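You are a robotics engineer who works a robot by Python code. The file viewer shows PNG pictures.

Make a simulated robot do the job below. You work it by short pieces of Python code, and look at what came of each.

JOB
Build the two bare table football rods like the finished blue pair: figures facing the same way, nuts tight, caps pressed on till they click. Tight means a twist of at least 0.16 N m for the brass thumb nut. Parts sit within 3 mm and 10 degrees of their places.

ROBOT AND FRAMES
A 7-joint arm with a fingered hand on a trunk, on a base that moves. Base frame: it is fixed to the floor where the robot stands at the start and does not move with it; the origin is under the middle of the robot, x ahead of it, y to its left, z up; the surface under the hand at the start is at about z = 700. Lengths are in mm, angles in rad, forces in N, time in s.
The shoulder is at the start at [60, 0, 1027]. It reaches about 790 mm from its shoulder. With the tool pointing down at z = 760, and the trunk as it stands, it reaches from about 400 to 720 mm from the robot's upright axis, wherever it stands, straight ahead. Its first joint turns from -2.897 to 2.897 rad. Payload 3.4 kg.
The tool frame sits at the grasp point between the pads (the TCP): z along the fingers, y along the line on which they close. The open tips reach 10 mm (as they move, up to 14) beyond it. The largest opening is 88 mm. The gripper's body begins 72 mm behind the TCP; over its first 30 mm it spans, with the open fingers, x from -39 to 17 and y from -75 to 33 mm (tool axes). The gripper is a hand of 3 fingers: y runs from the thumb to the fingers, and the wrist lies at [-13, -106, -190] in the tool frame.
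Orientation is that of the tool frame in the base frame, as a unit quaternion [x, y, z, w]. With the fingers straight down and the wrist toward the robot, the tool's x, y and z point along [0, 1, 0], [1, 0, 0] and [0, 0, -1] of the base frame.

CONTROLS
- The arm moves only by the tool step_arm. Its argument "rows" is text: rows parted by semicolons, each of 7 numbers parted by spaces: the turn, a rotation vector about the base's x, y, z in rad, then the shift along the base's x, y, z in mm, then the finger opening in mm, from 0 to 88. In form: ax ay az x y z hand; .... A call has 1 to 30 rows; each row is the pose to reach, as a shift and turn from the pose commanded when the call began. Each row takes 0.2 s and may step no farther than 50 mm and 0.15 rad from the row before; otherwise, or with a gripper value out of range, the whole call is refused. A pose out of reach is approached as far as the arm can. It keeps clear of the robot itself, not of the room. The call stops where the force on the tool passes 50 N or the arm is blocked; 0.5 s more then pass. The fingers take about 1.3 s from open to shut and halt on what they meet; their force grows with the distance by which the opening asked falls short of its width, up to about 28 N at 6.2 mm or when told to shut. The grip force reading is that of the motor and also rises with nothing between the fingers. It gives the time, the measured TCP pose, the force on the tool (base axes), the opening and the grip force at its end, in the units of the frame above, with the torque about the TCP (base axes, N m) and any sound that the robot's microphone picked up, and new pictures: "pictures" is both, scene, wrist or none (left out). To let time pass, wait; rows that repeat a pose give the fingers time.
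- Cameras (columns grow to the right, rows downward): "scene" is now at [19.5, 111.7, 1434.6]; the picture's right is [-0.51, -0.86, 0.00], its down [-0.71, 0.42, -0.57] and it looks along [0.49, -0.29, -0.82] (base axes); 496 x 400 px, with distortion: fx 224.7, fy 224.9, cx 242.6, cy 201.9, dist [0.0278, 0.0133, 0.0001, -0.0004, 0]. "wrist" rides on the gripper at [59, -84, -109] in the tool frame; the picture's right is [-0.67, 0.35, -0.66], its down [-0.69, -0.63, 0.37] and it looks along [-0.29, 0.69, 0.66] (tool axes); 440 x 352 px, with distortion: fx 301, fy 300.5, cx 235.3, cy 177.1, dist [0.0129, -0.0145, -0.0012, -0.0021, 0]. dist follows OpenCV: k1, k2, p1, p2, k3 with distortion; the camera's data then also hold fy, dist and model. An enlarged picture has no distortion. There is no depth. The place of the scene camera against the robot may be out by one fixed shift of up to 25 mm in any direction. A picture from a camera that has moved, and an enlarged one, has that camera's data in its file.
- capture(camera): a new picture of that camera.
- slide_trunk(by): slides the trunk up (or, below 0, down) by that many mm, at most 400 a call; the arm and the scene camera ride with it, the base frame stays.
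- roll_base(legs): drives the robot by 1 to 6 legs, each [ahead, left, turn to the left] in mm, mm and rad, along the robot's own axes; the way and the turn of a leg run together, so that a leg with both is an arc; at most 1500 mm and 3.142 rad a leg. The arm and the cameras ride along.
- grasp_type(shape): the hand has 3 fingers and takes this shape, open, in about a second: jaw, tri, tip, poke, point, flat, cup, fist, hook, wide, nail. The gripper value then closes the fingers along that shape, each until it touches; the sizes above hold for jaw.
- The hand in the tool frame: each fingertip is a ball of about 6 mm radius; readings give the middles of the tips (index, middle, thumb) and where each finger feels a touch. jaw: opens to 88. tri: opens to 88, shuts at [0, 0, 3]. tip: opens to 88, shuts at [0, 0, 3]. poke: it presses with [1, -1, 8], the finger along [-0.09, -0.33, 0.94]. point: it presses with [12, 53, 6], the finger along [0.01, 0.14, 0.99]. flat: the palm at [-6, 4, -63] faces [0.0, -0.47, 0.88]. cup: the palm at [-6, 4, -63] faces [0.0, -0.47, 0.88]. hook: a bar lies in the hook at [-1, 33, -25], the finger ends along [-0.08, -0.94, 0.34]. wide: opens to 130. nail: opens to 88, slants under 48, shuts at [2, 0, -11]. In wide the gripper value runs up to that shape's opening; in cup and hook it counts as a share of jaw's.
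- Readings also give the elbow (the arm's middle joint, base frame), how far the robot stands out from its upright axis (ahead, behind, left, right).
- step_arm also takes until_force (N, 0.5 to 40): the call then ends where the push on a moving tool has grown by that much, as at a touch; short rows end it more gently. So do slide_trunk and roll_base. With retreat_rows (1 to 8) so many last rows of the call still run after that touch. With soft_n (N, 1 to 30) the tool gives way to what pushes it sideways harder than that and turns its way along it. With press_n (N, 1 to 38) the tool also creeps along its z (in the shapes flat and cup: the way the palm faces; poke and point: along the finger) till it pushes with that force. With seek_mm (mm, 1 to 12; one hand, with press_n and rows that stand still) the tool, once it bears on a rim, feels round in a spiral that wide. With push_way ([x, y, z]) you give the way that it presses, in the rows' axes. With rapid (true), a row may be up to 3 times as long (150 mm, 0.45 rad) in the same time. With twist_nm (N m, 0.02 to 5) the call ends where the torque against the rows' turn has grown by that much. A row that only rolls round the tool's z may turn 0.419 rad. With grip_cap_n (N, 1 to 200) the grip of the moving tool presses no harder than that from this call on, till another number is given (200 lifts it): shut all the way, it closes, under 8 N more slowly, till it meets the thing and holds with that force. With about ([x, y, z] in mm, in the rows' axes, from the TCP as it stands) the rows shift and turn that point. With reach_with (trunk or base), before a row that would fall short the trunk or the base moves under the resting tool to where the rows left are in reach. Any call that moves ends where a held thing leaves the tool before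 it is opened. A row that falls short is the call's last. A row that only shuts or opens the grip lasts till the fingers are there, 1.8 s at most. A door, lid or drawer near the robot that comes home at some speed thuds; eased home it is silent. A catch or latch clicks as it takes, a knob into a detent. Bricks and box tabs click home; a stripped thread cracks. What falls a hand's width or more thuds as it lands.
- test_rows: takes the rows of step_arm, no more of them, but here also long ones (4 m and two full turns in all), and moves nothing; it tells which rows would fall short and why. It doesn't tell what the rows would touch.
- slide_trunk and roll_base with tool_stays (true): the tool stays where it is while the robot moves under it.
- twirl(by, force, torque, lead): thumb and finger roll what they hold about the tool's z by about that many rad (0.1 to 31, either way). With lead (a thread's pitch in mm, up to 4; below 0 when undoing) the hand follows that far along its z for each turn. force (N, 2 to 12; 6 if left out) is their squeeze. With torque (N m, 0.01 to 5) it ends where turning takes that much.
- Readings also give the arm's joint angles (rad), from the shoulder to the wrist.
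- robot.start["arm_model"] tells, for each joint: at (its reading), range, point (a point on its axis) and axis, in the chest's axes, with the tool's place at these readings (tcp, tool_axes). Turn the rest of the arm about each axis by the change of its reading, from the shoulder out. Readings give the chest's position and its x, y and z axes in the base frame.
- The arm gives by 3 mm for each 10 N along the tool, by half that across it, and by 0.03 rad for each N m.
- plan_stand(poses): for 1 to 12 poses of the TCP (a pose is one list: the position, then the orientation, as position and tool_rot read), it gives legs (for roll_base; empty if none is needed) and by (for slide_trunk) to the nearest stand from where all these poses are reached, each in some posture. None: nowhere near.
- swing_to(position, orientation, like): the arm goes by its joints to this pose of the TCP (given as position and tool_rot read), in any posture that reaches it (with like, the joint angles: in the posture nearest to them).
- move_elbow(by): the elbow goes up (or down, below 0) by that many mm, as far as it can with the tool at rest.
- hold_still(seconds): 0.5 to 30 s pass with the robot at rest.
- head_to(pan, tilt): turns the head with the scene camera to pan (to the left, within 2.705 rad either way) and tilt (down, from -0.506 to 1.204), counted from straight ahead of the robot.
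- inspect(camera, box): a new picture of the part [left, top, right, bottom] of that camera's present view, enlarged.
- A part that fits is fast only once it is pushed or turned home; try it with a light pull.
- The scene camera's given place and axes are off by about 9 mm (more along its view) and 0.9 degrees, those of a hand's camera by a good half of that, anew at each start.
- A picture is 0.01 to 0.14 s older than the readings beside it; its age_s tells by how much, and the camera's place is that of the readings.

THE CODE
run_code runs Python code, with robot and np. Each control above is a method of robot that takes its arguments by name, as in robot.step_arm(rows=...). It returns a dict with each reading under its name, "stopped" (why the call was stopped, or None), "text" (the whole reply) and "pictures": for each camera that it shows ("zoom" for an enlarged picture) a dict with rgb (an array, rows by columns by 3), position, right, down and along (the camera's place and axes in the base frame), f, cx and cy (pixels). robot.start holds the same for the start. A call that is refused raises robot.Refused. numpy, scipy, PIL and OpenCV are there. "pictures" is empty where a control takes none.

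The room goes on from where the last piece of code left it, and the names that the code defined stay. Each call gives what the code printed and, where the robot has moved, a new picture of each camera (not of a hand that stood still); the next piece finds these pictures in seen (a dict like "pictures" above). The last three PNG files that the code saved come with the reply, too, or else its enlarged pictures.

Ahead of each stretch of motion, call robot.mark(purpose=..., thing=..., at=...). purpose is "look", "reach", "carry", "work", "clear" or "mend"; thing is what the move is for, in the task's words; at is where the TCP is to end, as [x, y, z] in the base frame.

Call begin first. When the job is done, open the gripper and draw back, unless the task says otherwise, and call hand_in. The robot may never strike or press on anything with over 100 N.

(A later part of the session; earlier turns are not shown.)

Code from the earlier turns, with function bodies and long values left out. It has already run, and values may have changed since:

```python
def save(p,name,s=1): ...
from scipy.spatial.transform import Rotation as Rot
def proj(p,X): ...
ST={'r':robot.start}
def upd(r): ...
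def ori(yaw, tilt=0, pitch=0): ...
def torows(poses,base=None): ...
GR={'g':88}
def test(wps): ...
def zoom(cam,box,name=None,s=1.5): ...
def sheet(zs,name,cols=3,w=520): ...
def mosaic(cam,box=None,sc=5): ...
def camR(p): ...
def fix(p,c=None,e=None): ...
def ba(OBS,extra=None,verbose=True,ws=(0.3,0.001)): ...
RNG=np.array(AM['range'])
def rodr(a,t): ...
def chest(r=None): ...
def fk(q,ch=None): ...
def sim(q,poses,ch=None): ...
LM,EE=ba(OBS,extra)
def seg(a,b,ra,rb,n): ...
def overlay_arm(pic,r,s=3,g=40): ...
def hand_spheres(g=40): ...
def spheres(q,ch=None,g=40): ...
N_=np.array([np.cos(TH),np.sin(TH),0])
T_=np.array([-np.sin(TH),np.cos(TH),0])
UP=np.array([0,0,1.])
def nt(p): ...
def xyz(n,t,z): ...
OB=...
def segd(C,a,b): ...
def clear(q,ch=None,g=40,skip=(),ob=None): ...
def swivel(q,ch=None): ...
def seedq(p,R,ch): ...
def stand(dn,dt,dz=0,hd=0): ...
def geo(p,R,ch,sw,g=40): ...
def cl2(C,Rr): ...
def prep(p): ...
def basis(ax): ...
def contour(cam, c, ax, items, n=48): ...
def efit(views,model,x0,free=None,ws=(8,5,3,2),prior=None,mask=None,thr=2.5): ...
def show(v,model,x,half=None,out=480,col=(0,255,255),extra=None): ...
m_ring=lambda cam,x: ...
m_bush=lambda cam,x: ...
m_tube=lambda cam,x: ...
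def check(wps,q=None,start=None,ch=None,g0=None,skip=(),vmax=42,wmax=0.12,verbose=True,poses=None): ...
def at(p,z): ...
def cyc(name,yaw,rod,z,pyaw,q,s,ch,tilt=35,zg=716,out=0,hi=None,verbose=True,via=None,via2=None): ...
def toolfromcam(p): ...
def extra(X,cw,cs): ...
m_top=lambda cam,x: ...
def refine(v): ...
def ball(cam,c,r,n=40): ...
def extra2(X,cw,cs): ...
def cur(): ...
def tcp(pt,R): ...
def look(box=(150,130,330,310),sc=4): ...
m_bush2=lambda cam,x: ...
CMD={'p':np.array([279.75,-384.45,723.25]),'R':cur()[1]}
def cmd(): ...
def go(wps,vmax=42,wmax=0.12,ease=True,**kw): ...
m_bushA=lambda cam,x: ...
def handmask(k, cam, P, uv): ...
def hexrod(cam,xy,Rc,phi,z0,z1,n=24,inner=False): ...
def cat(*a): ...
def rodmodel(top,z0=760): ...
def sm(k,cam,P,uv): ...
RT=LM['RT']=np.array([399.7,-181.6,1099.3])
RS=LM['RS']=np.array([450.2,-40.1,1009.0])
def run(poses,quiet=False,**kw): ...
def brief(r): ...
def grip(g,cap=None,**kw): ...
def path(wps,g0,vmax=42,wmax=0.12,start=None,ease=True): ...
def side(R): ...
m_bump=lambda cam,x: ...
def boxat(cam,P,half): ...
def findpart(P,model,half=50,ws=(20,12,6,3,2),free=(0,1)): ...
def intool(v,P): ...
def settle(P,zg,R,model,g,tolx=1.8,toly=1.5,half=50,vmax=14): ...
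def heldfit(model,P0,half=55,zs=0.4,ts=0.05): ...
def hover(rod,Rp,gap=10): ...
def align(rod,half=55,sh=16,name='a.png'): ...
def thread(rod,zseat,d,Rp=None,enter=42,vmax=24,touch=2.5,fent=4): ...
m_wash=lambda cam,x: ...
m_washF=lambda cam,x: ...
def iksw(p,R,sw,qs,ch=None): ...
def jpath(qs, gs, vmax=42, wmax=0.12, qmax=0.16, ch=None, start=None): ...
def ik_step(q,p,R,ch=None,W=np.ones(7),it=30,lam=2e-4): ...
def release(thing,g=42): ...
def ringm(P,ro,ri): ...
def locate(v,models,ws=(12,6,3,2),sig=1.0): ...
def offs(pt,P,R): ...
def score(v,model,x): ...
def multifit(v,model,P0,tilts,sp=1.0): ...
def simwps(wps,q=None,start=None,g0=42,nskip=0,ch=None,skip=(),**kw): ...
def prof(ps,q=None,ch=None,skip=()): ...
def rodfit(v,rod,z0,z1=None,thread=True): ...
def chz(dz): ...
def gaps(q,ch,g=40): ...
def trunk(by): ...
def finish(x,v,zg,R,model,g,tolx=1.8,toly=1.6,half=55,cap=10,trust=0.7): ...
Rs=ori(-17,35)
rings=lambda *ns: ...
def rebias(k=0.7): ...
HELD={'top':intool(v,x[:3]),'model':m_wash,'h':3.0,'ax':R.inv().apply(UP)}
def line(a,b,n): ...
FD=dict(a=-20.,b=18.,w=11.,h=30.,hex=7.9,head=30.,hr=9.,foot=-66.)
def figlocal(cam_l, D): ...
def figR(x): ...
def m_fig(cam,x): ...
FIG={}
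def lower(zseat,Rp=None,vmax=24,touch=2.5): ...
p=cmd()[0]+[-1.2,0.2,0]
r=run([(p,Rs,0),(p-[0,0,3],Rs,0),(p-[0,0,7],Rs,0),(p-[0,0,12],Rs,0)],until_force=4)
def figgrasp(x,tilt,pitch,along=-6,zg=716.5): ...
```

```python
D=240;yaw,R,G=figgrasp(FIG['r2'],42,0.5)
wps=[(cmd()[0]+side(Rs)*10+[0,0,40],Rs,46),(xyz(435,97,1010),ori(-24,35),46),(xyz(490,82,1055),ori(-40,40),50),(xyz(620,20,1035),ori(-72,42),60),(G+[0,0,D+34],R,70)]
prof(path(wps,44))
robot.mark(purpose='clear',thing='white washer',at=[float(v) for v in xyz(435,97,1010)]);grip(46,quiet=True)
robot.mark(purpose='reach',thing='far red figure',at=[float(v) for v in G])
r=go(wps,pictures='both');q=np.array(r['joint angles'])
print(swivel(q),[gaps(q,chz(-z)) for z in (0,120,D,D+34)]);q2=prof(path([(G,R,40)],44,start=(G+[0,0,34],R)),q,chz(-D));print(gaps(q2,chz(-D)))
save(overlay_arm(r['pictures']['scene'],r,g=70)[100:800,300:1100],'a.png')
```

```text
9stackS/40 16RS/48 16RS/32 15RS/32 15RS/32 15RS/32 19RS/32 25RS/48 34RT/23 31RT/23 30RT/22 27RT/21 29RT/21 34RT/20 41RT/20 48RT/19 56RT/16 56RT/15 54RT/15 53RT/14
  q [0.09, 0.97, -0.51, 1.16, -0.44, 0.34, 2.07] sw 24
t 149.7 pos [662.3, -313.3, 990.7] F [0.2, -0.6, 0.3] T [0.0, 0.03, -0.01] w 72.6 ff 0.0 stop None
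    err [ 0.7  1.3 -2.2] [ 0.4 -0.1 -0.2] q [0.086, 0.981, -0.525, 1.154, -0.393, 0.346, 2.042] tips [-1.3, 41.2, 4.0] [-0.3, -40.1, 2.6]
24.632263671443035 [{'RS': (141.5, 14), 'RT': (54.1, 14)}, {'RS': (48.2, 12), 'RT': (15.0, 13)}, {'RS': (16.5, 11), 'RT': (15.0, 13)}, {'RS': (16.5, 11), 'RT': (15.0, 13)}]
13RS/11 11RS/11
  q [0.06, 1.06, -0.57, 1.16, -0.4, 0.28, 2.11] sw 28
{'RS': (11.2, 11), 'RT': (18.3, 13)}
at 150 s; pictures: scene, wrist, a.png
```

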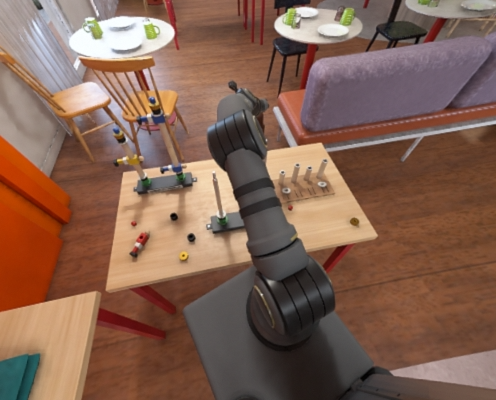

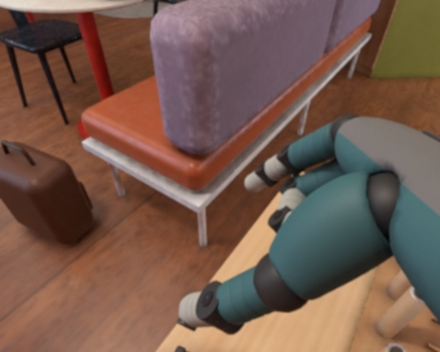

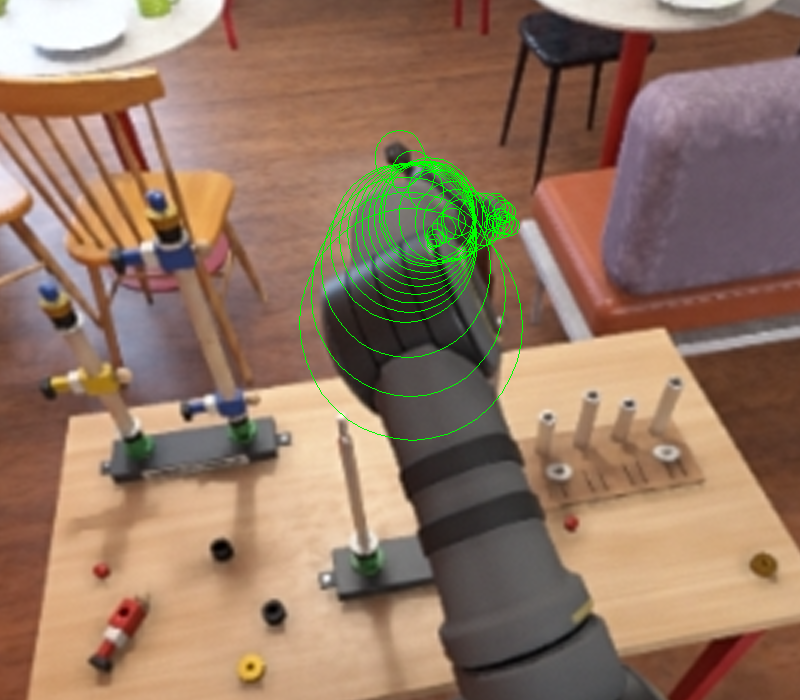

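```python
def shape(sh):
    r=upd(robot.grasp_type(shape=sh));GR['g']=88;print(sh,r['fingertips']);return r
shape('jaw')
r=trunk(-(D+4))
def findfig(x0,free=(0,1,5),half=75,ws=(16,10,5,3,2),prior=None):
    v=look(boxat('wrist',x0[:3]-[0,0,10],half));x,e=efit([v],m_fig,x0,free=list(free),ws=ws,mask=handmask,prior=prior);print('figure',x[:3],'shift',x[:3]-x0[:3],'tilt',np.degrees(x[3:5]),'heading %.1f'%np.degrees(x[5]),e);return x,v
x,v=findfig(FIG['r2']);save(show(v,m_fig,x,out=600),'a.png');print(gaps(np.array(r['joint angles']),chest()))
```

```text
jaw [[4.0, 46.5, 3.1], [-9.2, 42.9, 2.9], [0.6, -49.0, 0.3]]
t 154.1 pos [661.4, -313.0, 747.0] F [-0.5, 0.0, 0.6] T [-0.02, 0.0, -0.01] w 80.6 ff 0.0 stop None
    err [-0.2  0.8 -1.2] [0.087, 0.977, -0.527, 1.154, -0.389, 0.346, 2.037] [-340.0, 250.0]
figure [ 655.4 -315.9  730. ] shift [-2.1 -1.7  0. ] tilt [0. 0.] heading 173.5 (0.25, 50, 101)
{'RS': (18.1, 11), 'RT': (13.3, 13)}
at 155 s; pictures: scene, wrist, a.png
```

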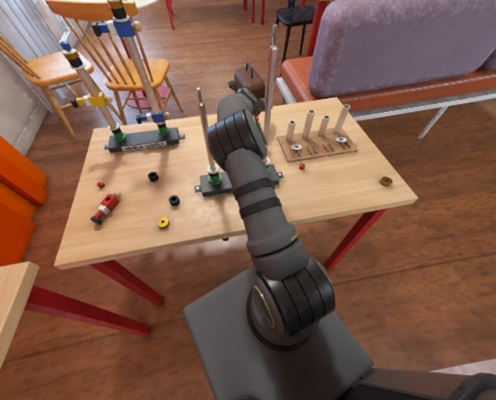

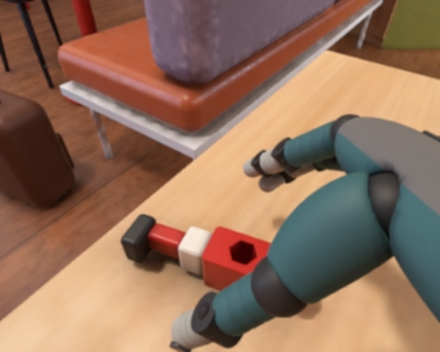

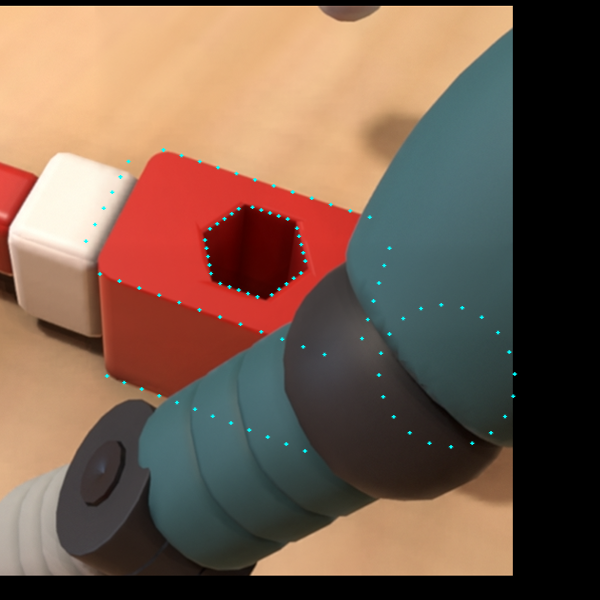

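```python
FD['a']=-19.7
def figpinch(x,along=-6,zg=718): return at(x[:3]+along*np.array([np.cos(x[5]),np.sin(x[5]),0]),zg)
d=offs(toolfromcam(v)[0],figpinch(x),R);T=0.7*(cmd()[0]+d)+0.3*tcp(figpinch(x),R)
r=go([((cmd()[0]+T)/2,R,50),(T,R,42)],vmax=7)
x,v=findfig(x);d=offs(toolfromcam(v)[0],figpinch(x),R);i1=show(v,m_fig,x,out=600)
if abs(R.apply([0,1,0])@d)>1.8 or np.linalg.norm(d)>3.5: run([(cmd()[0]+d*0.85,R,42)])
r=grip(0,cap=14);print(r['fingertips'])
x,v=findfig(x,free=range(6),prior=lambda y:np.r_[(y[2]-730)/0.15,y[3:5]/0.02]);sheet([i1,show(v,m_fig,x,out=600)],'a.png',w=600)
```

```text
part - pinch: across -2.0 along 1.7 height -27.1
t 159.2 pos [658.0, -314.5, 718.3] F [0.4, -0.2, -0.6] T [-0.02, -0.03, -0.02] w 40.9 ff 0.1 stop None
    err [-1.8  0.7 -3.4] [ 0.3 -0.  -0.2] q [0.066, 1.038, -0.565, 1.173, -0.382, 0.286, 2.086] tips [4.5, 26.3, 2.6] [0.1, -26.9, 3.2]
figure [ 653.7 -314.   730. ] shift [-1.7  1.8  0. ] tilt [0. 0.] heading 173.6 (0.2, 63, 101)
part - pinch: across 0.6 along -1.8 height 2.5
t 160.8 pos [658.1, -314.5, 718.3] F [0.7, -0.5, 0.6] T [-0.02, 0.02, 0.01] w 19.1 ff 14.0 stop None
    ['mean force: [-0.04, 0.05, 0.08]', 'touch: [[4.8, 11.2, 3.5], [-9.9, 10.6, 3.2], [-0.5, -12.3, 2.4]]']
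    err [-1.7  0.7 -3.3] [ 0.2 -0.1 -0.1] q [0.066, 1.038, -0.565, 1.173, -0.382, 0.286, 2.086] tips [4.9, 13.6, 2.7] [0.0, -16.4, 1.5]
[[4.9, 13.6, 2.7], [-9.9, 15.1, 2.7], [0.0, -16.4, 1.5]]
figure [ 653.5 -315.4  730.1] shift [-0.2 -1.3  0.1] tilt [ 0.4 -0.8] heading 174.5 (0.22, 55, 107)
at 161 s; pictures: scene, wrist, a.png
```

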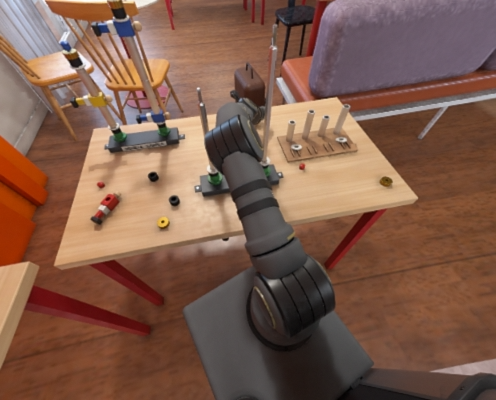

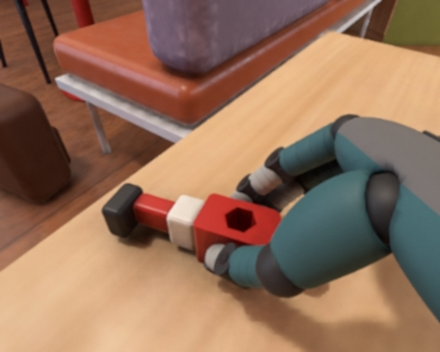

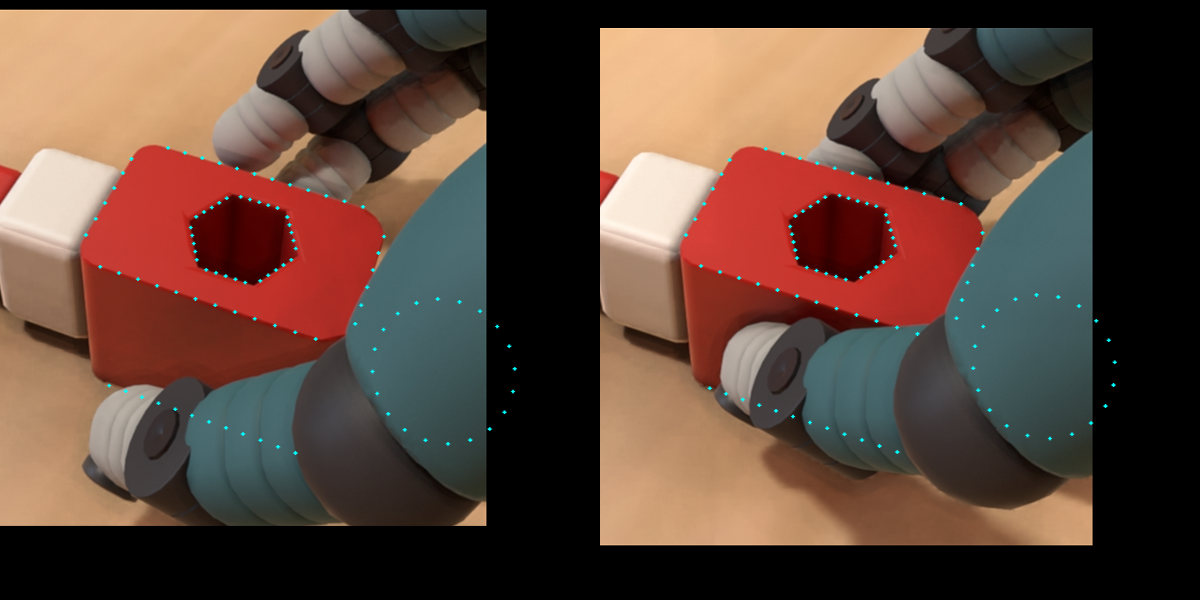

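```python
def holdfig(x,v):
    pw,Rw=toolfromcam(v);HELD.clear();HELD.update(top=Rw.inv().apply(x[:3]-pw),Rf=Rw.inv()*figR(x),h=30.,model=m_fig);HELD['ax']=HELD['Rf'].apply(UP);print('in tool',HELD['top'],np.degrees(HELD['Rf'].as_euler('zyx')))
holdfig(x,v)
RF=Rot.from_euler('z',-109.6,degrees=True)
robot.mark(purpose='carry',thing='red figure onto the tall rod',at=[float(v) for v in at(RT,798)])
r=trunk(D+4);rebias(0.6)
Rp=RF*HELD['Rf'].inv();print(np.degrees((Rp*ori(-19.4,42).inv()).as_rotvec()));H=hover(RT,Rp,gap=10)
for wps in ([(xyz(690,-60,1090),ori(-85,42),0),(xyz(560,-45,1160),ori(-48,42),0),(H+N_*30+[0,0,14],ori(-24,42),0),(H,Rp,0)],
            [(xyz(700,-70,1130),ori(-85,42),0),(xyz(600,-60,1175),ori(-45,42),0),(H+N_*30+[0,0,14],ori(-22,42),0),(H,Rp,0)]):
    q=prof(path(wps,25));q=prof(path([(at(H,798),Rp,25)],25,start=(H,Rp)),q,skip=('stackT',))
```

```text
in tool [  5.6  -0.6 -11.9] [-179.    42.5 -179.9]
t 164.3 pos [659.8, -315.6, 962.7] F [0.1, -0.3, -0.7] T [-0.01, 0.02, 0.02] w 17.6 ff 14.2 stop None
    ['touch: [[3.9, 10.8, 2.8], [-8.8, 11.1, 3.0], [0.4, -12.2, 2.0]]']
    err [-0.4 -0.4 -2.6] [0.068, 1.04, -0.562, 1.168, -0.387, 0.288, 2.089] [-584.0, 6.0]
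[ 0.4 -0.2 -1.2]
43RT/14 55RT/15 76RT/16 98RT/17 106RT/19 111RT/20 115RT/21 119RT/22 120RT/22 116RT/47 95RT/48 73RT/48 49RT/48 30RT/40 17RT/40 14RT/40
  q [2.36, 0.19, 1.49, 2.03, 0.89, 0.97, -0.76] sw -12
10RT/40 4RT/48 4RT/48 4RT/48 4RT/48 4RT/48 4RT/48 4RT/48 4RT/48 4RT/48 4RT/48
  q [1.76, 1.32, 0.8, 1.95, 0.57, 0.26, -1.37] sw -53
43RT/14 57RT/15 81RT/15 108RT/16 136RT/16 145RT/20 149RT/20 154RT/21 156RT/21 156RT/22 153RT/22 128RT/48 90RT/48 53RT/48 30RT/40 17RT/40 14RT/40
  q [2.14, 0.06, 1.22, 2.03, 1.02, 1.06, -0.83] sw -4
10RT/40 4RT/48 4RT/48 4RT/48 4RT/48 4RT/48 4RT/48 4RT/48 4RT/48 4RT/48 4RT/48
  q [1.73, 1.29, 0.77, 1.95, 0.72, 0.29, -1.49] sw -50
at 164 s; pictures: scene, wrist
```

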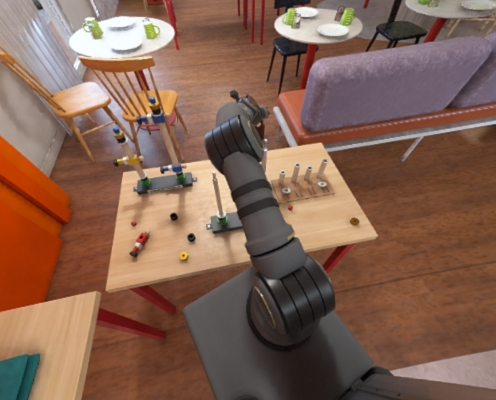

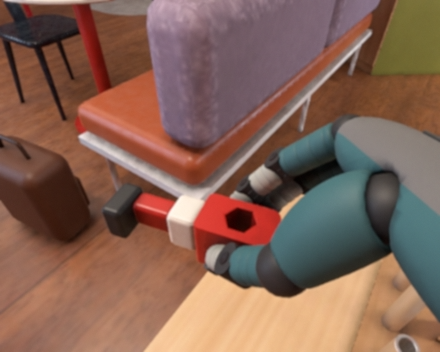

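```python
def evalpath(ps,q,skip=(),ch=None,n0=0,n1=0):
    cs=[];mm=9;me=0;dq=0
    for i,(p,R,g) in enumerate(ps):
        q1,e=ik_step(q,np.array(p),R.as_matrix(),ch);dq=max(dq,np.abs(q1-q).max());q=q1;me=max(me,e);mm=min(mm,np.minimum(q-RNG[:,0],RNG[:,1]-q).min())
        if n0<=i<len(ps)-n1: cs.append(clear(q,ch,g,skip)[0])
    return q,min(cs) if cs else 99,mm,me,dq
q0=np.array(ST['r']['joint angles'])
for w1_,w2_ in (((700,-90,1070,-85),(600,-170,1150,-55)),((690,-130,1080,-85),(570,-180,1150,-55)),((680,-140,1090,-90),(520,-170,1150,-65)),((700,-90,1070,-90),(560,-120,1150,-70)),((700,-120,1070,-75),(600,-180,1130,-35))):
    wps=[(xyz(*w1_[:3]),ori(w1_[3],42),0),(xyz(*w2_[:3]),ori(w2_[3],42),0),(H+N_*20-T_*25+[0,0,14],ori(-26,42),0),(H,Rp,0)]
    ps=path(wps,25);q,c,mm,me,dq=evalpath(ps,q0,n1=3);q2=evalpath(path([(at(H,798),Rp,25)],25,start=(H,Rp)),q)[0]
    print(len(ps),c,'%.2f %.1f %.2f'%(mm,me,dq),q.round(2).tolist(),q2.round(2).tolist(),'%.0f'%swivel(q2))
```

```text
16 42.2 0.54 0.0 0.36 [2.32, 0.71, 1.71, 2.03, 0.17, 0.74, -0.24] [1.88, 1.46, 0.92, 1.95, -0.16, 0.23, -0.74] -64
16 40.1 0.54 0.0 0.36 [2.31, 0.74, 1.72, 2.03, 0.13, 0.73, -0.2] [1.89, 1.47, 0.93, 1.95, -0.21, 0.23, -0.7] -65
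18 40.3 0.49 0.0 0.45 [2.37, 0.37, 1.6, 2.03, 0.67, 0.86, -0.61] [1.8, 1.36, 0.84, 1.95, 0.39, 0.24, -1.21] -56
17 43.1 0.54 0.0 0.60 [1.61, 0.03, 0.67, 2.03, 1.05, 1.09, -0.85] [1.52, 1.13, 0.56, 1.95, 1.22, 0.47, -1.82] -34
18 39.0 0.54 0.0 0.31 [2.29, 0.85, 1.75, 2.03, -0.05, 0.73, -0.06] [1.92, 1.51, 0.95, 1.95, -0.41, 0.24, -0.53] -68
at 164 s; pictures: none, as the robot has not moved
```

```python
for w1_,w2_,w3_ in (((700,-100,1100,-92),(590,-130,1180,-72),(490,-80,1165,-40)),((690,-110,1100,-92),(570,-140,1175,-78),(480,-90,1165,-48)),((690,-110,1120,-88),(590,-130,1190,-62),(500,-90,1170,-32)),((680,-110,1090,-96),(550,-130,1170,-85),(470,-85,1165,-55))):
    wps=[(xyz(*w[:3]),ori(w[3],42),0) for w in (w1_,w2_,w3_)]+[(H,Rp,0)]
    ps=path(wps,25);q,c,mm,me,dq=evalpath(ps,q0,n1=3);q2=evalpath(path([(at(H,798),Rp,25)],25,start=(H,Rp)),q)[0]
    print(len(ps),c,'%.2f %.1f %.2f'%(mm,me,dq),q.round(2).tolist(),q2.round(2).tolist(),'%.0f'%swivel(q2))
```

```text
18 42.9 0.54 0.0 0.42 [1.35, 0.02, 0.41, 2.03, 1.06, 1.1, -0.85] [1.33, 1.05, 0.38, 1.95, 1.42, 0.62, -1.9] -21
19 33.8 0.54 0.0 0.50 [1.03, 0.02, 0.08, 2.03, 1.07, 1.1, -0.86] [1.08, 0.99, 0.13, 1.95, 1.6, 0.81, -1.91] -7
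18 42.2 0.54 0.0 0.36 [1.74, 0.03, 0.81, 2.03, 1.05, 1.09, -0.85] [1.6, 1.18, 0.64, 1.95, 1.09, 0.4, -1.75] -39
20 28.8 0.46 0.0 0.44 [-0.06, 0.04, -1.03, 2.03, 1.1, 1.13, -0.88] [0.39, 1.13, -0.55, 1.95, 1.99, 1.32, -1.78] 33
at 164 s; pictures: none, as the robot has not moved
```

```python
wps=[(xyz(*w[:3]),ori(w[3],42),0) for w in ((690,-110,1100,-92),(570,-140,1175,-78),(480,-90,1165,-48))]+[(H+[0,0,2],Rp,0)]
r=go(wps,pictures='both')
def alignfig(rod,name='a.png'):
    p,Rc=cur();P0=p+Rc.apply(HELD['top']);v=look(boxat('wrist',P0-[0,0,14],85));pw,Rw=toolfromcam(v)
    def vec(P,Rf): a=Rf.apply(UP);h=Rf.apply([1,0,0]);return np.array([*P,a[0],a[1],np.arctan2(h[1],h[0])])
    x0=vec(pw+Rw.apply(HELD['top']),Rw*HELD['Rf'])
    x,e=efit([v],m_fig,x0,ws=(10,5,3,2),mask=handmask,prior=lambda y:np.r_[(y[:3]-x0[:3])/0.3,(y[3:5]-x0[3:5])/0.03]);print('wrist: moved in hand',x[:3]-x0[:3],'tilt',np.degrees(x[3:5]),'heading %.1f'%np.degrees(x[5]),e)
    holdfig(x,v);y,mod=rodfit2(v,rod)
    s=mosaic('scene',boxat('scene',P0-[0,0,18],28),6);x1=vec(p+Rc.apply(HELD['top']),Rc*HELD['Rf'])
    xs,es=efit([s],m_fig,x1,ws=(6,3,2),mask=handmask,prior=lambda y:np.r_[(y[:3]-x1[:3])/0.6,(y[3:5]-x1[3:5])/0.02]);print('scene: tilt',np.degrees(xs[3:5]),'heading %.1f'%np.degrees(xs[5]),es)
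    ys,mods=rodfit2(s,rod)
    bot=lambda x:x[:3]-30*np.array([x[3],x[4],1])
    print('bottom - rod: arm',bot(x1)-rod,'wrist',bot(x)-at(y,rod[2]),'scene',bot(xs)-at(ys,rod[2]))
    sheet([show(v,m_fig,x,out=650,half=330,extra=mod(fix(v),y)[0]),show(s,m_fig,xs,out=650,half=160,extra=mods(fix(s),ys)[0])],name,w=650)
    return x,xs
def rodfit2(v,rod,z0=None,z1=None):
    cam=fix(v);d=(rod-cam['position'])[:2];d/=np.linalg.norm(d);l=np.array([-d[1],d[0]]);top=rod[2]
    mod=lambda cam,y:cat(hexrod(cam,y[:2],7.3,70.5,z0 or top-90,z1 or top-36),contour(cam,at(y,top),UP,[('s',3.9,-24,-4,8)]))
    k,e=efit([v],lambda cam,k:mod(cam,rod[:2]+k[0]*l),[0.],ws=(10,5,3,2),mask=handmask);print('  rod seen %.1f to the left'%k[0],e);return rod[:2]+k[0]*l,mod
x,xs=alignfig(RT)
```

```text
t 169.0 pos [399.6, -176.9, 1127.8] F [0.5, -1.0, -1.4] T [-0.02, 0.03, 0.03] w 17.5 ff 13.7 stop None
    ['touch: [[4.6, 11.4, 2.8], [-8.6, 10.8, 2.5], [-0.5, -12.2, 1.8]]']
    err [-1.5  1.2 -0.2] [0.1 0.1 0. ] q [0.99, 0.019, 0.044, 2.023, 1.063, 1.107, -0.845] tips [4.9, 13.6, 2.7] [0.0, -16.4, 1.5]
wrist: moved in hand [-0.3  0.   0.2] tilt [1.2 0.9] heading -109.6 (0.11, 62, 109)
in tool [  5.7  -0.9 -12.1] [-179.6   43.8 -179. ]
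  rod seen 0.2 to the left (0.25, 23, 65)
scene: tilt [1.  1.6] heading -110.0 (0.24, 76, 109)
  rod seen -0.1 to the left (0.48, 47, 65)
bottom - rod: arm [-2.4  0.8 12.1] wrist [-1.9  0.5 12.9] scene [-2.1  1.1 12.2]
at 169 s; pictures: scene, wrist, a.png
```

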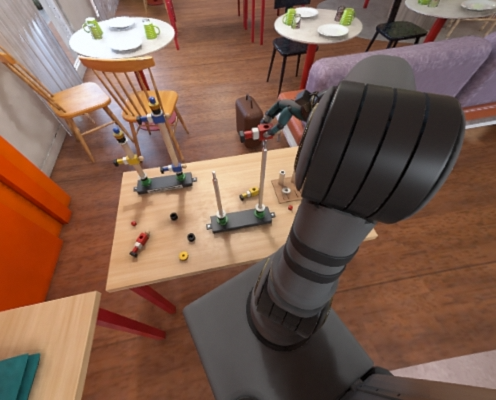

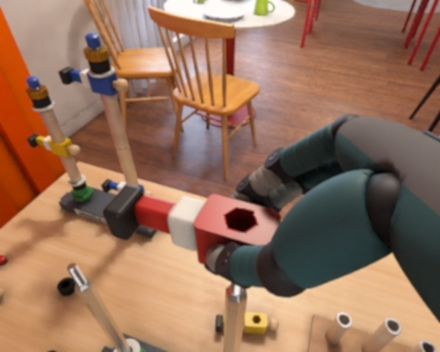

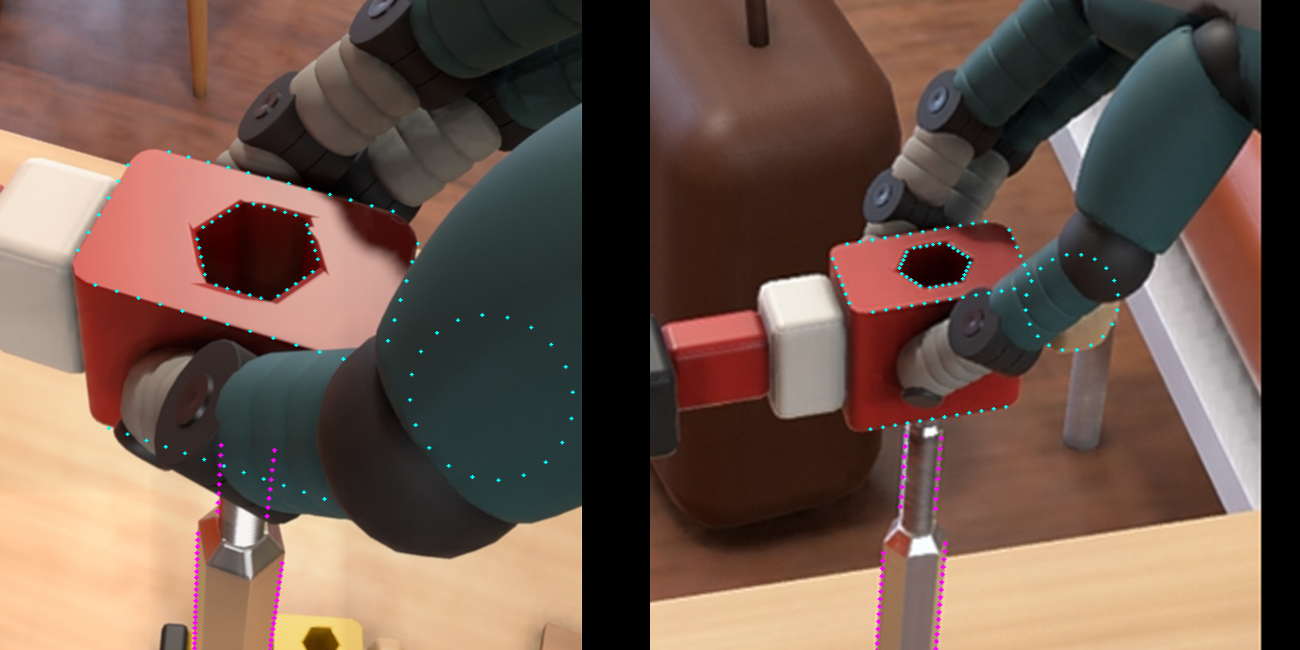

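```python
def levelled(ax_xy,dhead=0):
    # new commanded pose that rights the held part about its bottom
    p,Rc=cmd();dR=Rot.from_euler('z',dhead,degrees=True)*Rot.from_rotvec([ax_xy[1],-ax_xy[0],0]);b=Rc.apply(HELD['top']-HELD['ax']*HELD['h'])
    return p+b-dR.apply(b),dR*Rc
p1,Rp=levelled((x[3:5]+xs[3:5])/2*0.9,0.2);p1=p1-[-2.0,0.7,0]
off=30-Rp.apply(HELD['top'])[2]
r=go([(p1+[0,0,-6],Rp,0),(at(p1,RT[2]-68+off),Rp,0)],vmax=5,ease=False,until_force=5,pictures='both');print('bottom below tip',RT[2]-(cur()[0][2]-off))
sheet([zoom('scene',[235,118,295,166]),zoom('wrist',[130,160,310,304])],'a.png')
```

```text
t 172.1 pos [403.1, -177.2, 1077.1] F [-2.9, 0.9, -1.2] T [0.03, 0.02, 0.01] w 17.5 ff 14.0 stop stopped in row 13: the force on the tool changed by as much as was asked; the commanded pose now lies on the row's line, as far along as the tool got
    ['touch: [[3.5, 10.8, 2.7], [-8.7, 9.5, 2.9], [-0.1, -12.7, 2.1]]']
    err [-0.8  1.7  0. ] [ 0.1  0.  -0.1] q [0.986, 0.124, 0.037, 2.096, 1.168, 1.044, -1.03] tips [4.3, 12.8, 3.8] [-0.6, -16.8, 2.2]
bottom below tip 39.603400525085135
at 172 s; pictures: scene, wrist, a.png
```

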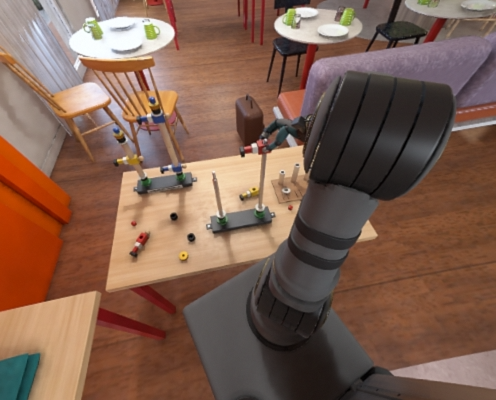

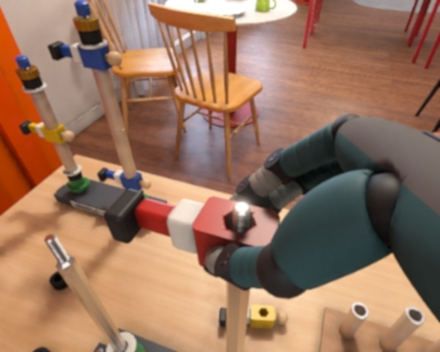

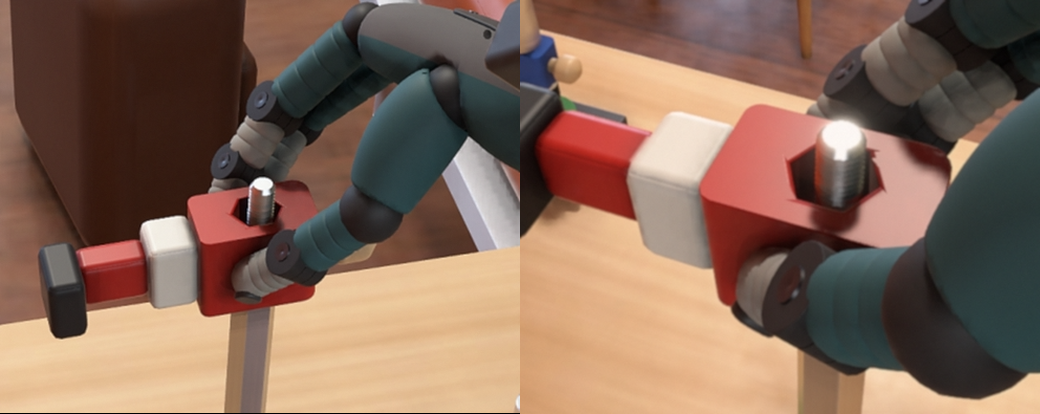

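```python
p1=cmd()[0]+[-1.3,0.3,0]
r=run([(p1,Rp,0)]+[(p1-[0,0,k],Rp,0) for k in (3,7,12,17,22,27,32)],until_force=6);print('bottom below tip',RT[2]-(cur()[0][2]-off))
```

```text
t 174.2 pos [401.2, -177.2, 1047.2] F [-1.8, -0.7, 0.2] T [0.02, 0.01, -0.01] w 17.5 ff 14.2 stop None
    ['touch: [[4.7, 10.1, 2.9], [-9.0, 10.0, 2.8], [-1.5, -14.3, 2.4]]']
    err [-0.3  1.   2.2] [ 0.1  0.  -0.1] q [0.988, 0.188, 0.037, 2.131, 1.22, 1.009, -1.136] tips [4.3, 12.8, 3.8] [-1.1, -16.3, 2.2]
bottom below tip 69.40582374878227
at 174 s; pictures: scene, wrist
```

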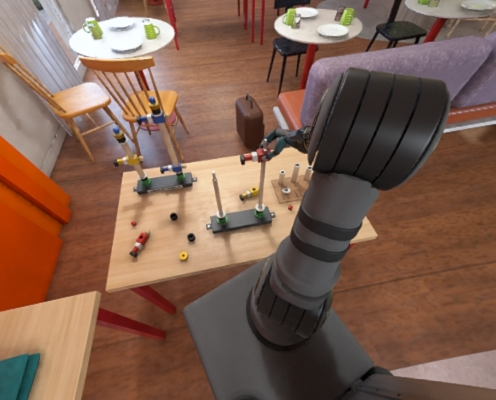

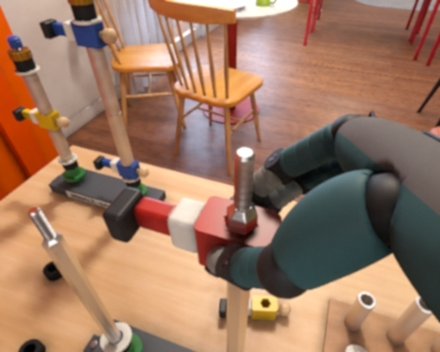

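```python
r=go([(at(cmd()[0]+[-0.6,0,0],780+off+9),Rp,0)],vmax=18)
if not r['stopped'] and np.linalg.norm(r['force'])<7: ok=lower(780,touch=3.5)
sheet([zoom('scene',[230,180,290,228]),zoom('wrist',[100,150,310,318])],'a.png')
```

```text
t 177.9 pos [399.9, -177.2, 810.3] F [-1.0, -1.3, 0.7] T [-0.04, 0.02, 0.01] w 17.1 ff 13.5 stop None
    ['touch: [[5.9, 11.2, 3.0], [-9.0, 11.2, 3.8], [0.1, -12.1, 1.3]]']
    err [-0.6  1.   3.6] [ 0.1  0.  -0.1] q [1.03, 0.962, 0.075, 1.967, 1.611, 0.878, -1.878] tips [4.3, 12.8, 3.8] [0.6, -16.6, 1.6]
t 179.6 pos [401.9, -178.5, 798.3] F [0.5, -0.8, 0.5] T [-0.02, 0.0, -0.01] w 17.2 ff 14.0 stop stopped in row 5: the force on the tool changed by as much as was asked; the commanded pose now lies on the row's line, as far along as the tool got
    ['touch: [[5.2, 11.2, 2.5], [-8.7, 11.4, 3.8], [0.1, -12.1, 2.1]]']
    err [-0.   0.4  0. ] [ 0.1 -0.  -0.1] q [1.031, 1.0, 0.075, 1.943, 1.618, 0.878, -1.897] tips [4.3, 12.8, 3.8] [0.6, -16.6, 1.6]
bottom z 780.8519681617402 expected 780
at 180 s; pictures: scene, wrist, a.png
```

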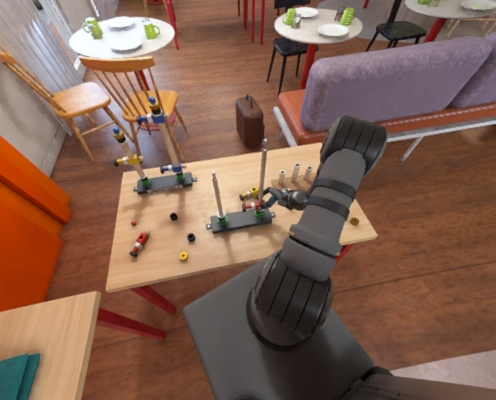

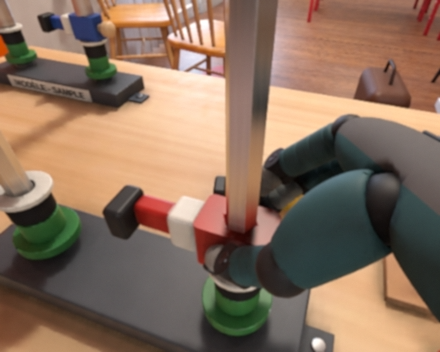

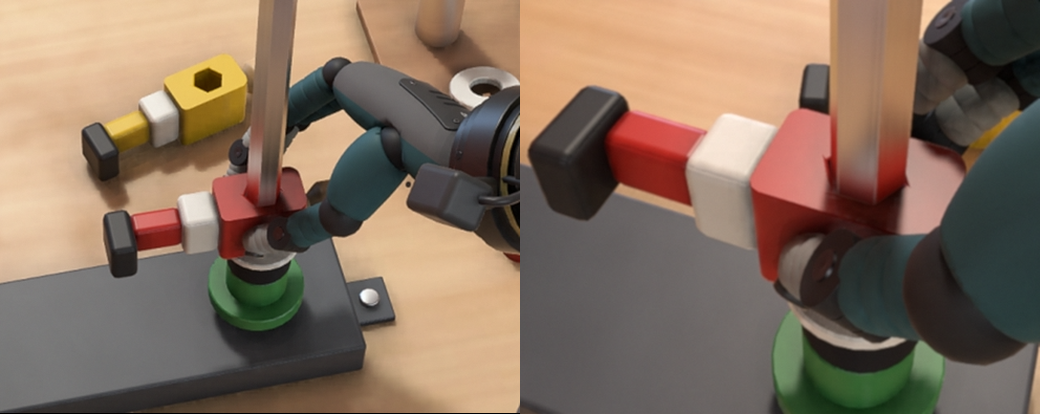

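```python
OB['fig1']=(at(RT,795)-T_*30,at(RT,795)+T_*62,17)
release('red figure',46);rebias(0.5)
R=ori(-48,42);ZG=708+58
def tubeG(P,zg,R): return tcp(at(P,zg)-side(R)*1.5,R)
G=tubeG(LM['t4'],ZG,R);pre=G+side(R)*32+[0,0,20]
wps=[(cmd()[0]+side(Rp)*40+[0,0,40],Rp,46),(xyz(470,-250,850),ori(-32,42),46),(xyz(535,-365,815),ori(-45,42),46),(pre,R,46)]
q=prof(path(wps,46)+path([(G,R,40)],46,start=(pre,R)))
robot.mark(purpose='reach',thing='long spacer tube',at=[float(v) for v in G])
r=go(wps)
def tubem(L): return lambda cam,x:contour(cam,x[:3],[x[3],x[4],1],[('c',11,0,'all'),('c',8.2,0,'all'),('c',11,-L,'front'),('s',11,-L+3,-3,24)])
def findtube(P,L,free=(0,1),x0=None,prior=None,ws=(14,7,3,2)):
    cam=fix(dict(ST['r']['pictures']['wrist'],cam='wrist'));u=proj(cam,[P,P-[0,0,L]]);b=(u[:,0].min()-45,u[:,1].min()-40,u[:,0].max()+45,u[:,1].max()+35)
    v=mosaic('wrist',b,3);x,e=efit([v],tubem(L),[*P,0,0] if x0 is None else x0,free=list(free),ws=ws,mask=handmask,prior=prior);print('tube',x[:3],'shift',x[:3]-P,'tilt',np.degrees(x[3:5]),e);return x,v
x,v=findtube(LM['t4'],105);save(show(v,tubem(105),x,out=700),'a.png')
```

```text
6fig1/40 16fig1/40 37fig1/48 64fig1/48 97t2/36 87t2/40 82t2/32 65t4/38 36t4/40 16t4/32! 5t4/32! 0t4/32! 0t4/32! -12t4/32! -14t4/40!
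  q [1.17, 1.78, -0.22, 0.27, 1.35, 0.89, -0.77] sw 13
t 183.9 pos [380.2, -505.3, 819.7] F [-0.7, 0.2, -0.1] T [-0.01, 0.01, -0.07] w 44.5 ff 0.1 stop None
    ['out of reach, approached as far as the arm can: row 10 (row 10: the arm is stretched; short by 16.0 mm and 0.017 rad)']
    err [-31.6  45.1  31.8] [0.3 0.2 4.4] q [1.26, 1.679, -0.204, 0.319, 1.26, 1.114, -0.785] tips [4.8, 27.4, 2.7] [0.2, -30.2, 3.6]
tube [ 436.  -528.2  812.8] shift [0.1 0.6 0. ] tilt [0. 0.] (0.48, 151, 170)
at 184 s; pictures: scene, wrist, a.png
```

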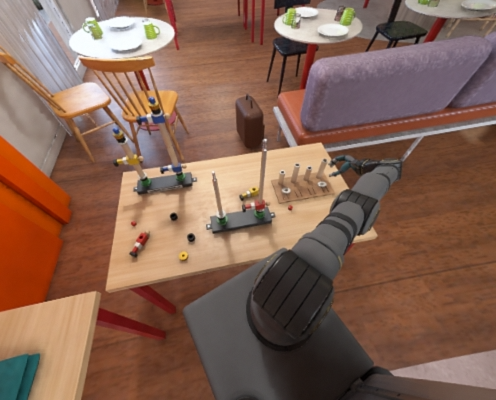

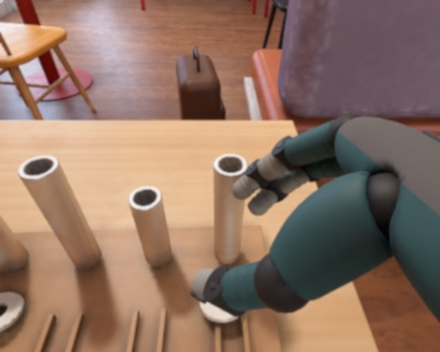

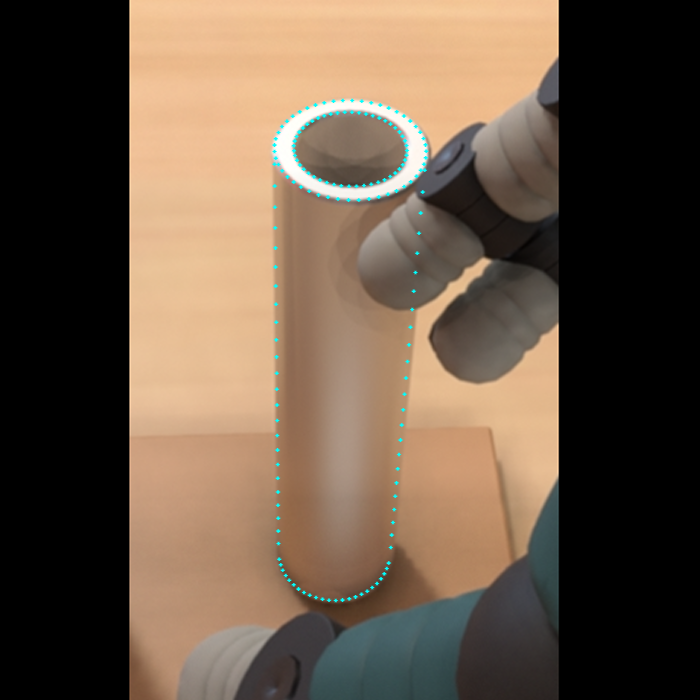

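```python
def safe(wps,minc=10,n0=0,n1=0,skip=(),vmax=42,wmax=0.12,g0=None,**kw):
    ps=path(wps,GR['g'],vmax,wmax);pg=ps if g0 is None else [(p,R,g0) for p,R,g in ps]
    q,c,mm,me,dq=evalpath(pg,np.array(ST['r']['joint angles']),skip,n0=n0,n1=n1)
    print('plan: rows',len(ps),'clear',c,'margin %.2f err %.1f dq %.2f sw %.0f'%(mm,me,dq,swivel(q)),q.round(2).tolist())
    if c<minc or me>2 or mm<0.08: prof(pg,skip=skip);raise RuntimeError('route not run')
    return run(ps,**kw)
CMD['p'],CMD['R']=cur()
R=ori(-76,42);G=tubeG(LM['t4'],ZG,R);pre=G+side(R)*34+[0,0,20]
robot.mark(purpose='reach',thing='long spacer tube',at=[float(v) for v in G])
q=prof(path([(pre,R,46)],46)+path([(G,R,40)],46,start=(pre,R)))
r=safe([(pre,R,46)],vmax=20,wmax=0.11)
x,v=findtube(LM['t4'],105);save(show(v,tubem(105),x,out=700),'a.png')
```

```text
16t4/32 13t4/32 11t4/32 13t4/32 18t4/32 21t4/32 23t4/32 24t4/32 10t4/32 9t4/48
  q [1.15, 1.5, 0.04, 0.85, 1.7, 0.41, -1.11] sw -3
plan: rows 8 clear 11.8 margin 0.45 err 0.0 dq 0.17 sw -2 [1.21, 1.4, 0.03, 0.98, 1.71, 0.46, -1.16]
t 185.9 pos [401.8, -537.8, 787.9] F [-0.4, 0.3, 0.1] T [0.01, -0.02, -0.01] w 44.5 ff 0.0 stop None
    err [-0.7 -0.7  0.2] [-0.1 -0.2  0.2] q [1.189, 1.408, -0.014, 0.967, 1.737, 0.485, -1.145] tips [4.8, 27.4, 2.7] [0.2, -30.2, 3.6]
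tube [ 435.  -529.6  812.8] shift [-0.9 -0.7  0. ] tilt [0. 0.] (0.62, 131, 170)
at 186 s; pictures: scene, wrist, a.png
```

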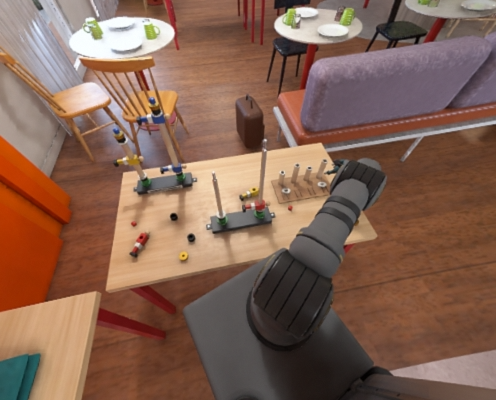

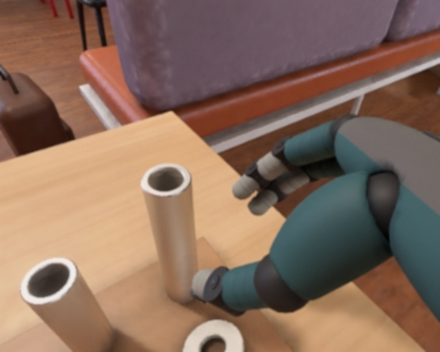

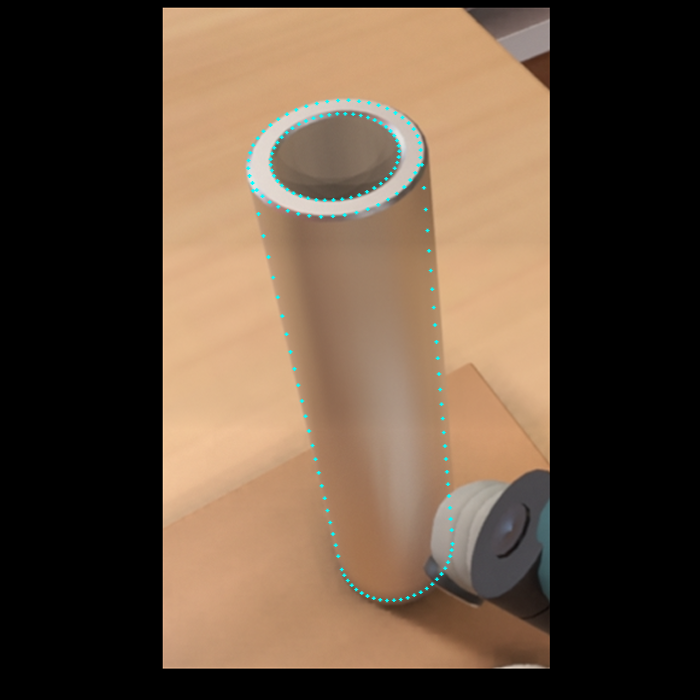

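```python
def tubepick(x,v,L,zg,R,cap=12):
    tp=lambda x:at(x,zg)-side(R)*1.5
    d=offs(toolfromcam(v)[0],tp(x),R);T=0.6*(cmd()[0]+d)+0.4*tcp(tp(x),R)
    r=go([(T,R,40)],vmax=14)
    x,v=findtube(x[:3],L);d=offs(toolfromcam(v)[0],tp(x),R);i1=show(v,tubem(L),x,out=600)
    if np.linalg.norm(d[:2])>5: save(i1,'a.png');print('too far');return None,None
    if abs(R.apply([0,1,0])@d)>1.8 or abs(side(R)@d)>1.8: run([(cmd()[0]+d*[0.85,0.85,0],R,40)])
    r=grip(0,cap=cap);P=x[:3].copy()
    x,v=findtube(P,L,free=range(5),prior=lambda y:np.r_[(y[2]-P[2])/0.1,(y[:2]-P[:2])/1.5,y[3:5]/0.03]);sheet([i1,show(v,tubem(L),x,out=600)],'a.png',w=600)
    pw,Rw=toolfromcam(v);ax=np.array([x[3],x[4],1]);HELD.clear();HELD.update(top=Rw.inv().apply(x[:3]-pw),ax=Rw.inv().apply(ax/np.linalg.norm(ax)),h=L,model=tubem(L));print(HELD['top'],r['fingertips'])
    return x,v
x,v=tubepick(x,v,105,ZG,R)
```

```text
part - pinch: across 34.3 along -0.2 height -21.1
t 187.3 pos [435.1, -529.1, 768.1] F [-0.2, -1.3, 0.6] T [0.04, -0.02, 0.01] w 39.9 ff 0.0 stop None
    err [ 0.1 -0.5  0.3] [-0.1 -0.1  0.2] q [1.127, 1.511, -0.002, 0.834, 1.724, 0.428, -1.091] tips [5.0, 26.8, 3.0] [0.0, -27.0, 3.4]
tube [ 434.6 -528.9  812.8] shift [-0.4  0.7  0. ] tilt [0. 0.] (0.5, 109, 170)
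part - pinch: across -0.7 along -1.3 height 0.3
t 190.0 pos [434.0, -528.6, 769.4] F [-0.7, -0.6, 1.8] T [-0.05, 0.02, 0.02] w 14.6 ff 12.0 stop None
    ['mean force: [0.01, -0.13, 0.39]', 'touch: [[4.4, 8.6, 2.4], [-9.3, 10.0, 3.4], [-0.8, -10.9, 2.6]]']
    err [-1.3 -0.   1.6] [-0.3 -0.1  0.2] q [1.131, 1.51, 0.002, 0.841, 1.735, 0.428, -1.108] tips [5.5, 11.9, 3.3] [0.2, -14.8, 1.5]
tube [ 434.3 -531.7  811.8] shift [-0.3 -2.9 -1. ] tilt [-0.7 -1.7] (0.53, 74, 178)
[ 28.7   2.4 -31.9] [[5.5, 11.9, 3.3], [-10.2, 13.2, 3.5], [0.2, -14.8, 1.5]]
at 190 s; pictures: scene, wrist, a.png
```

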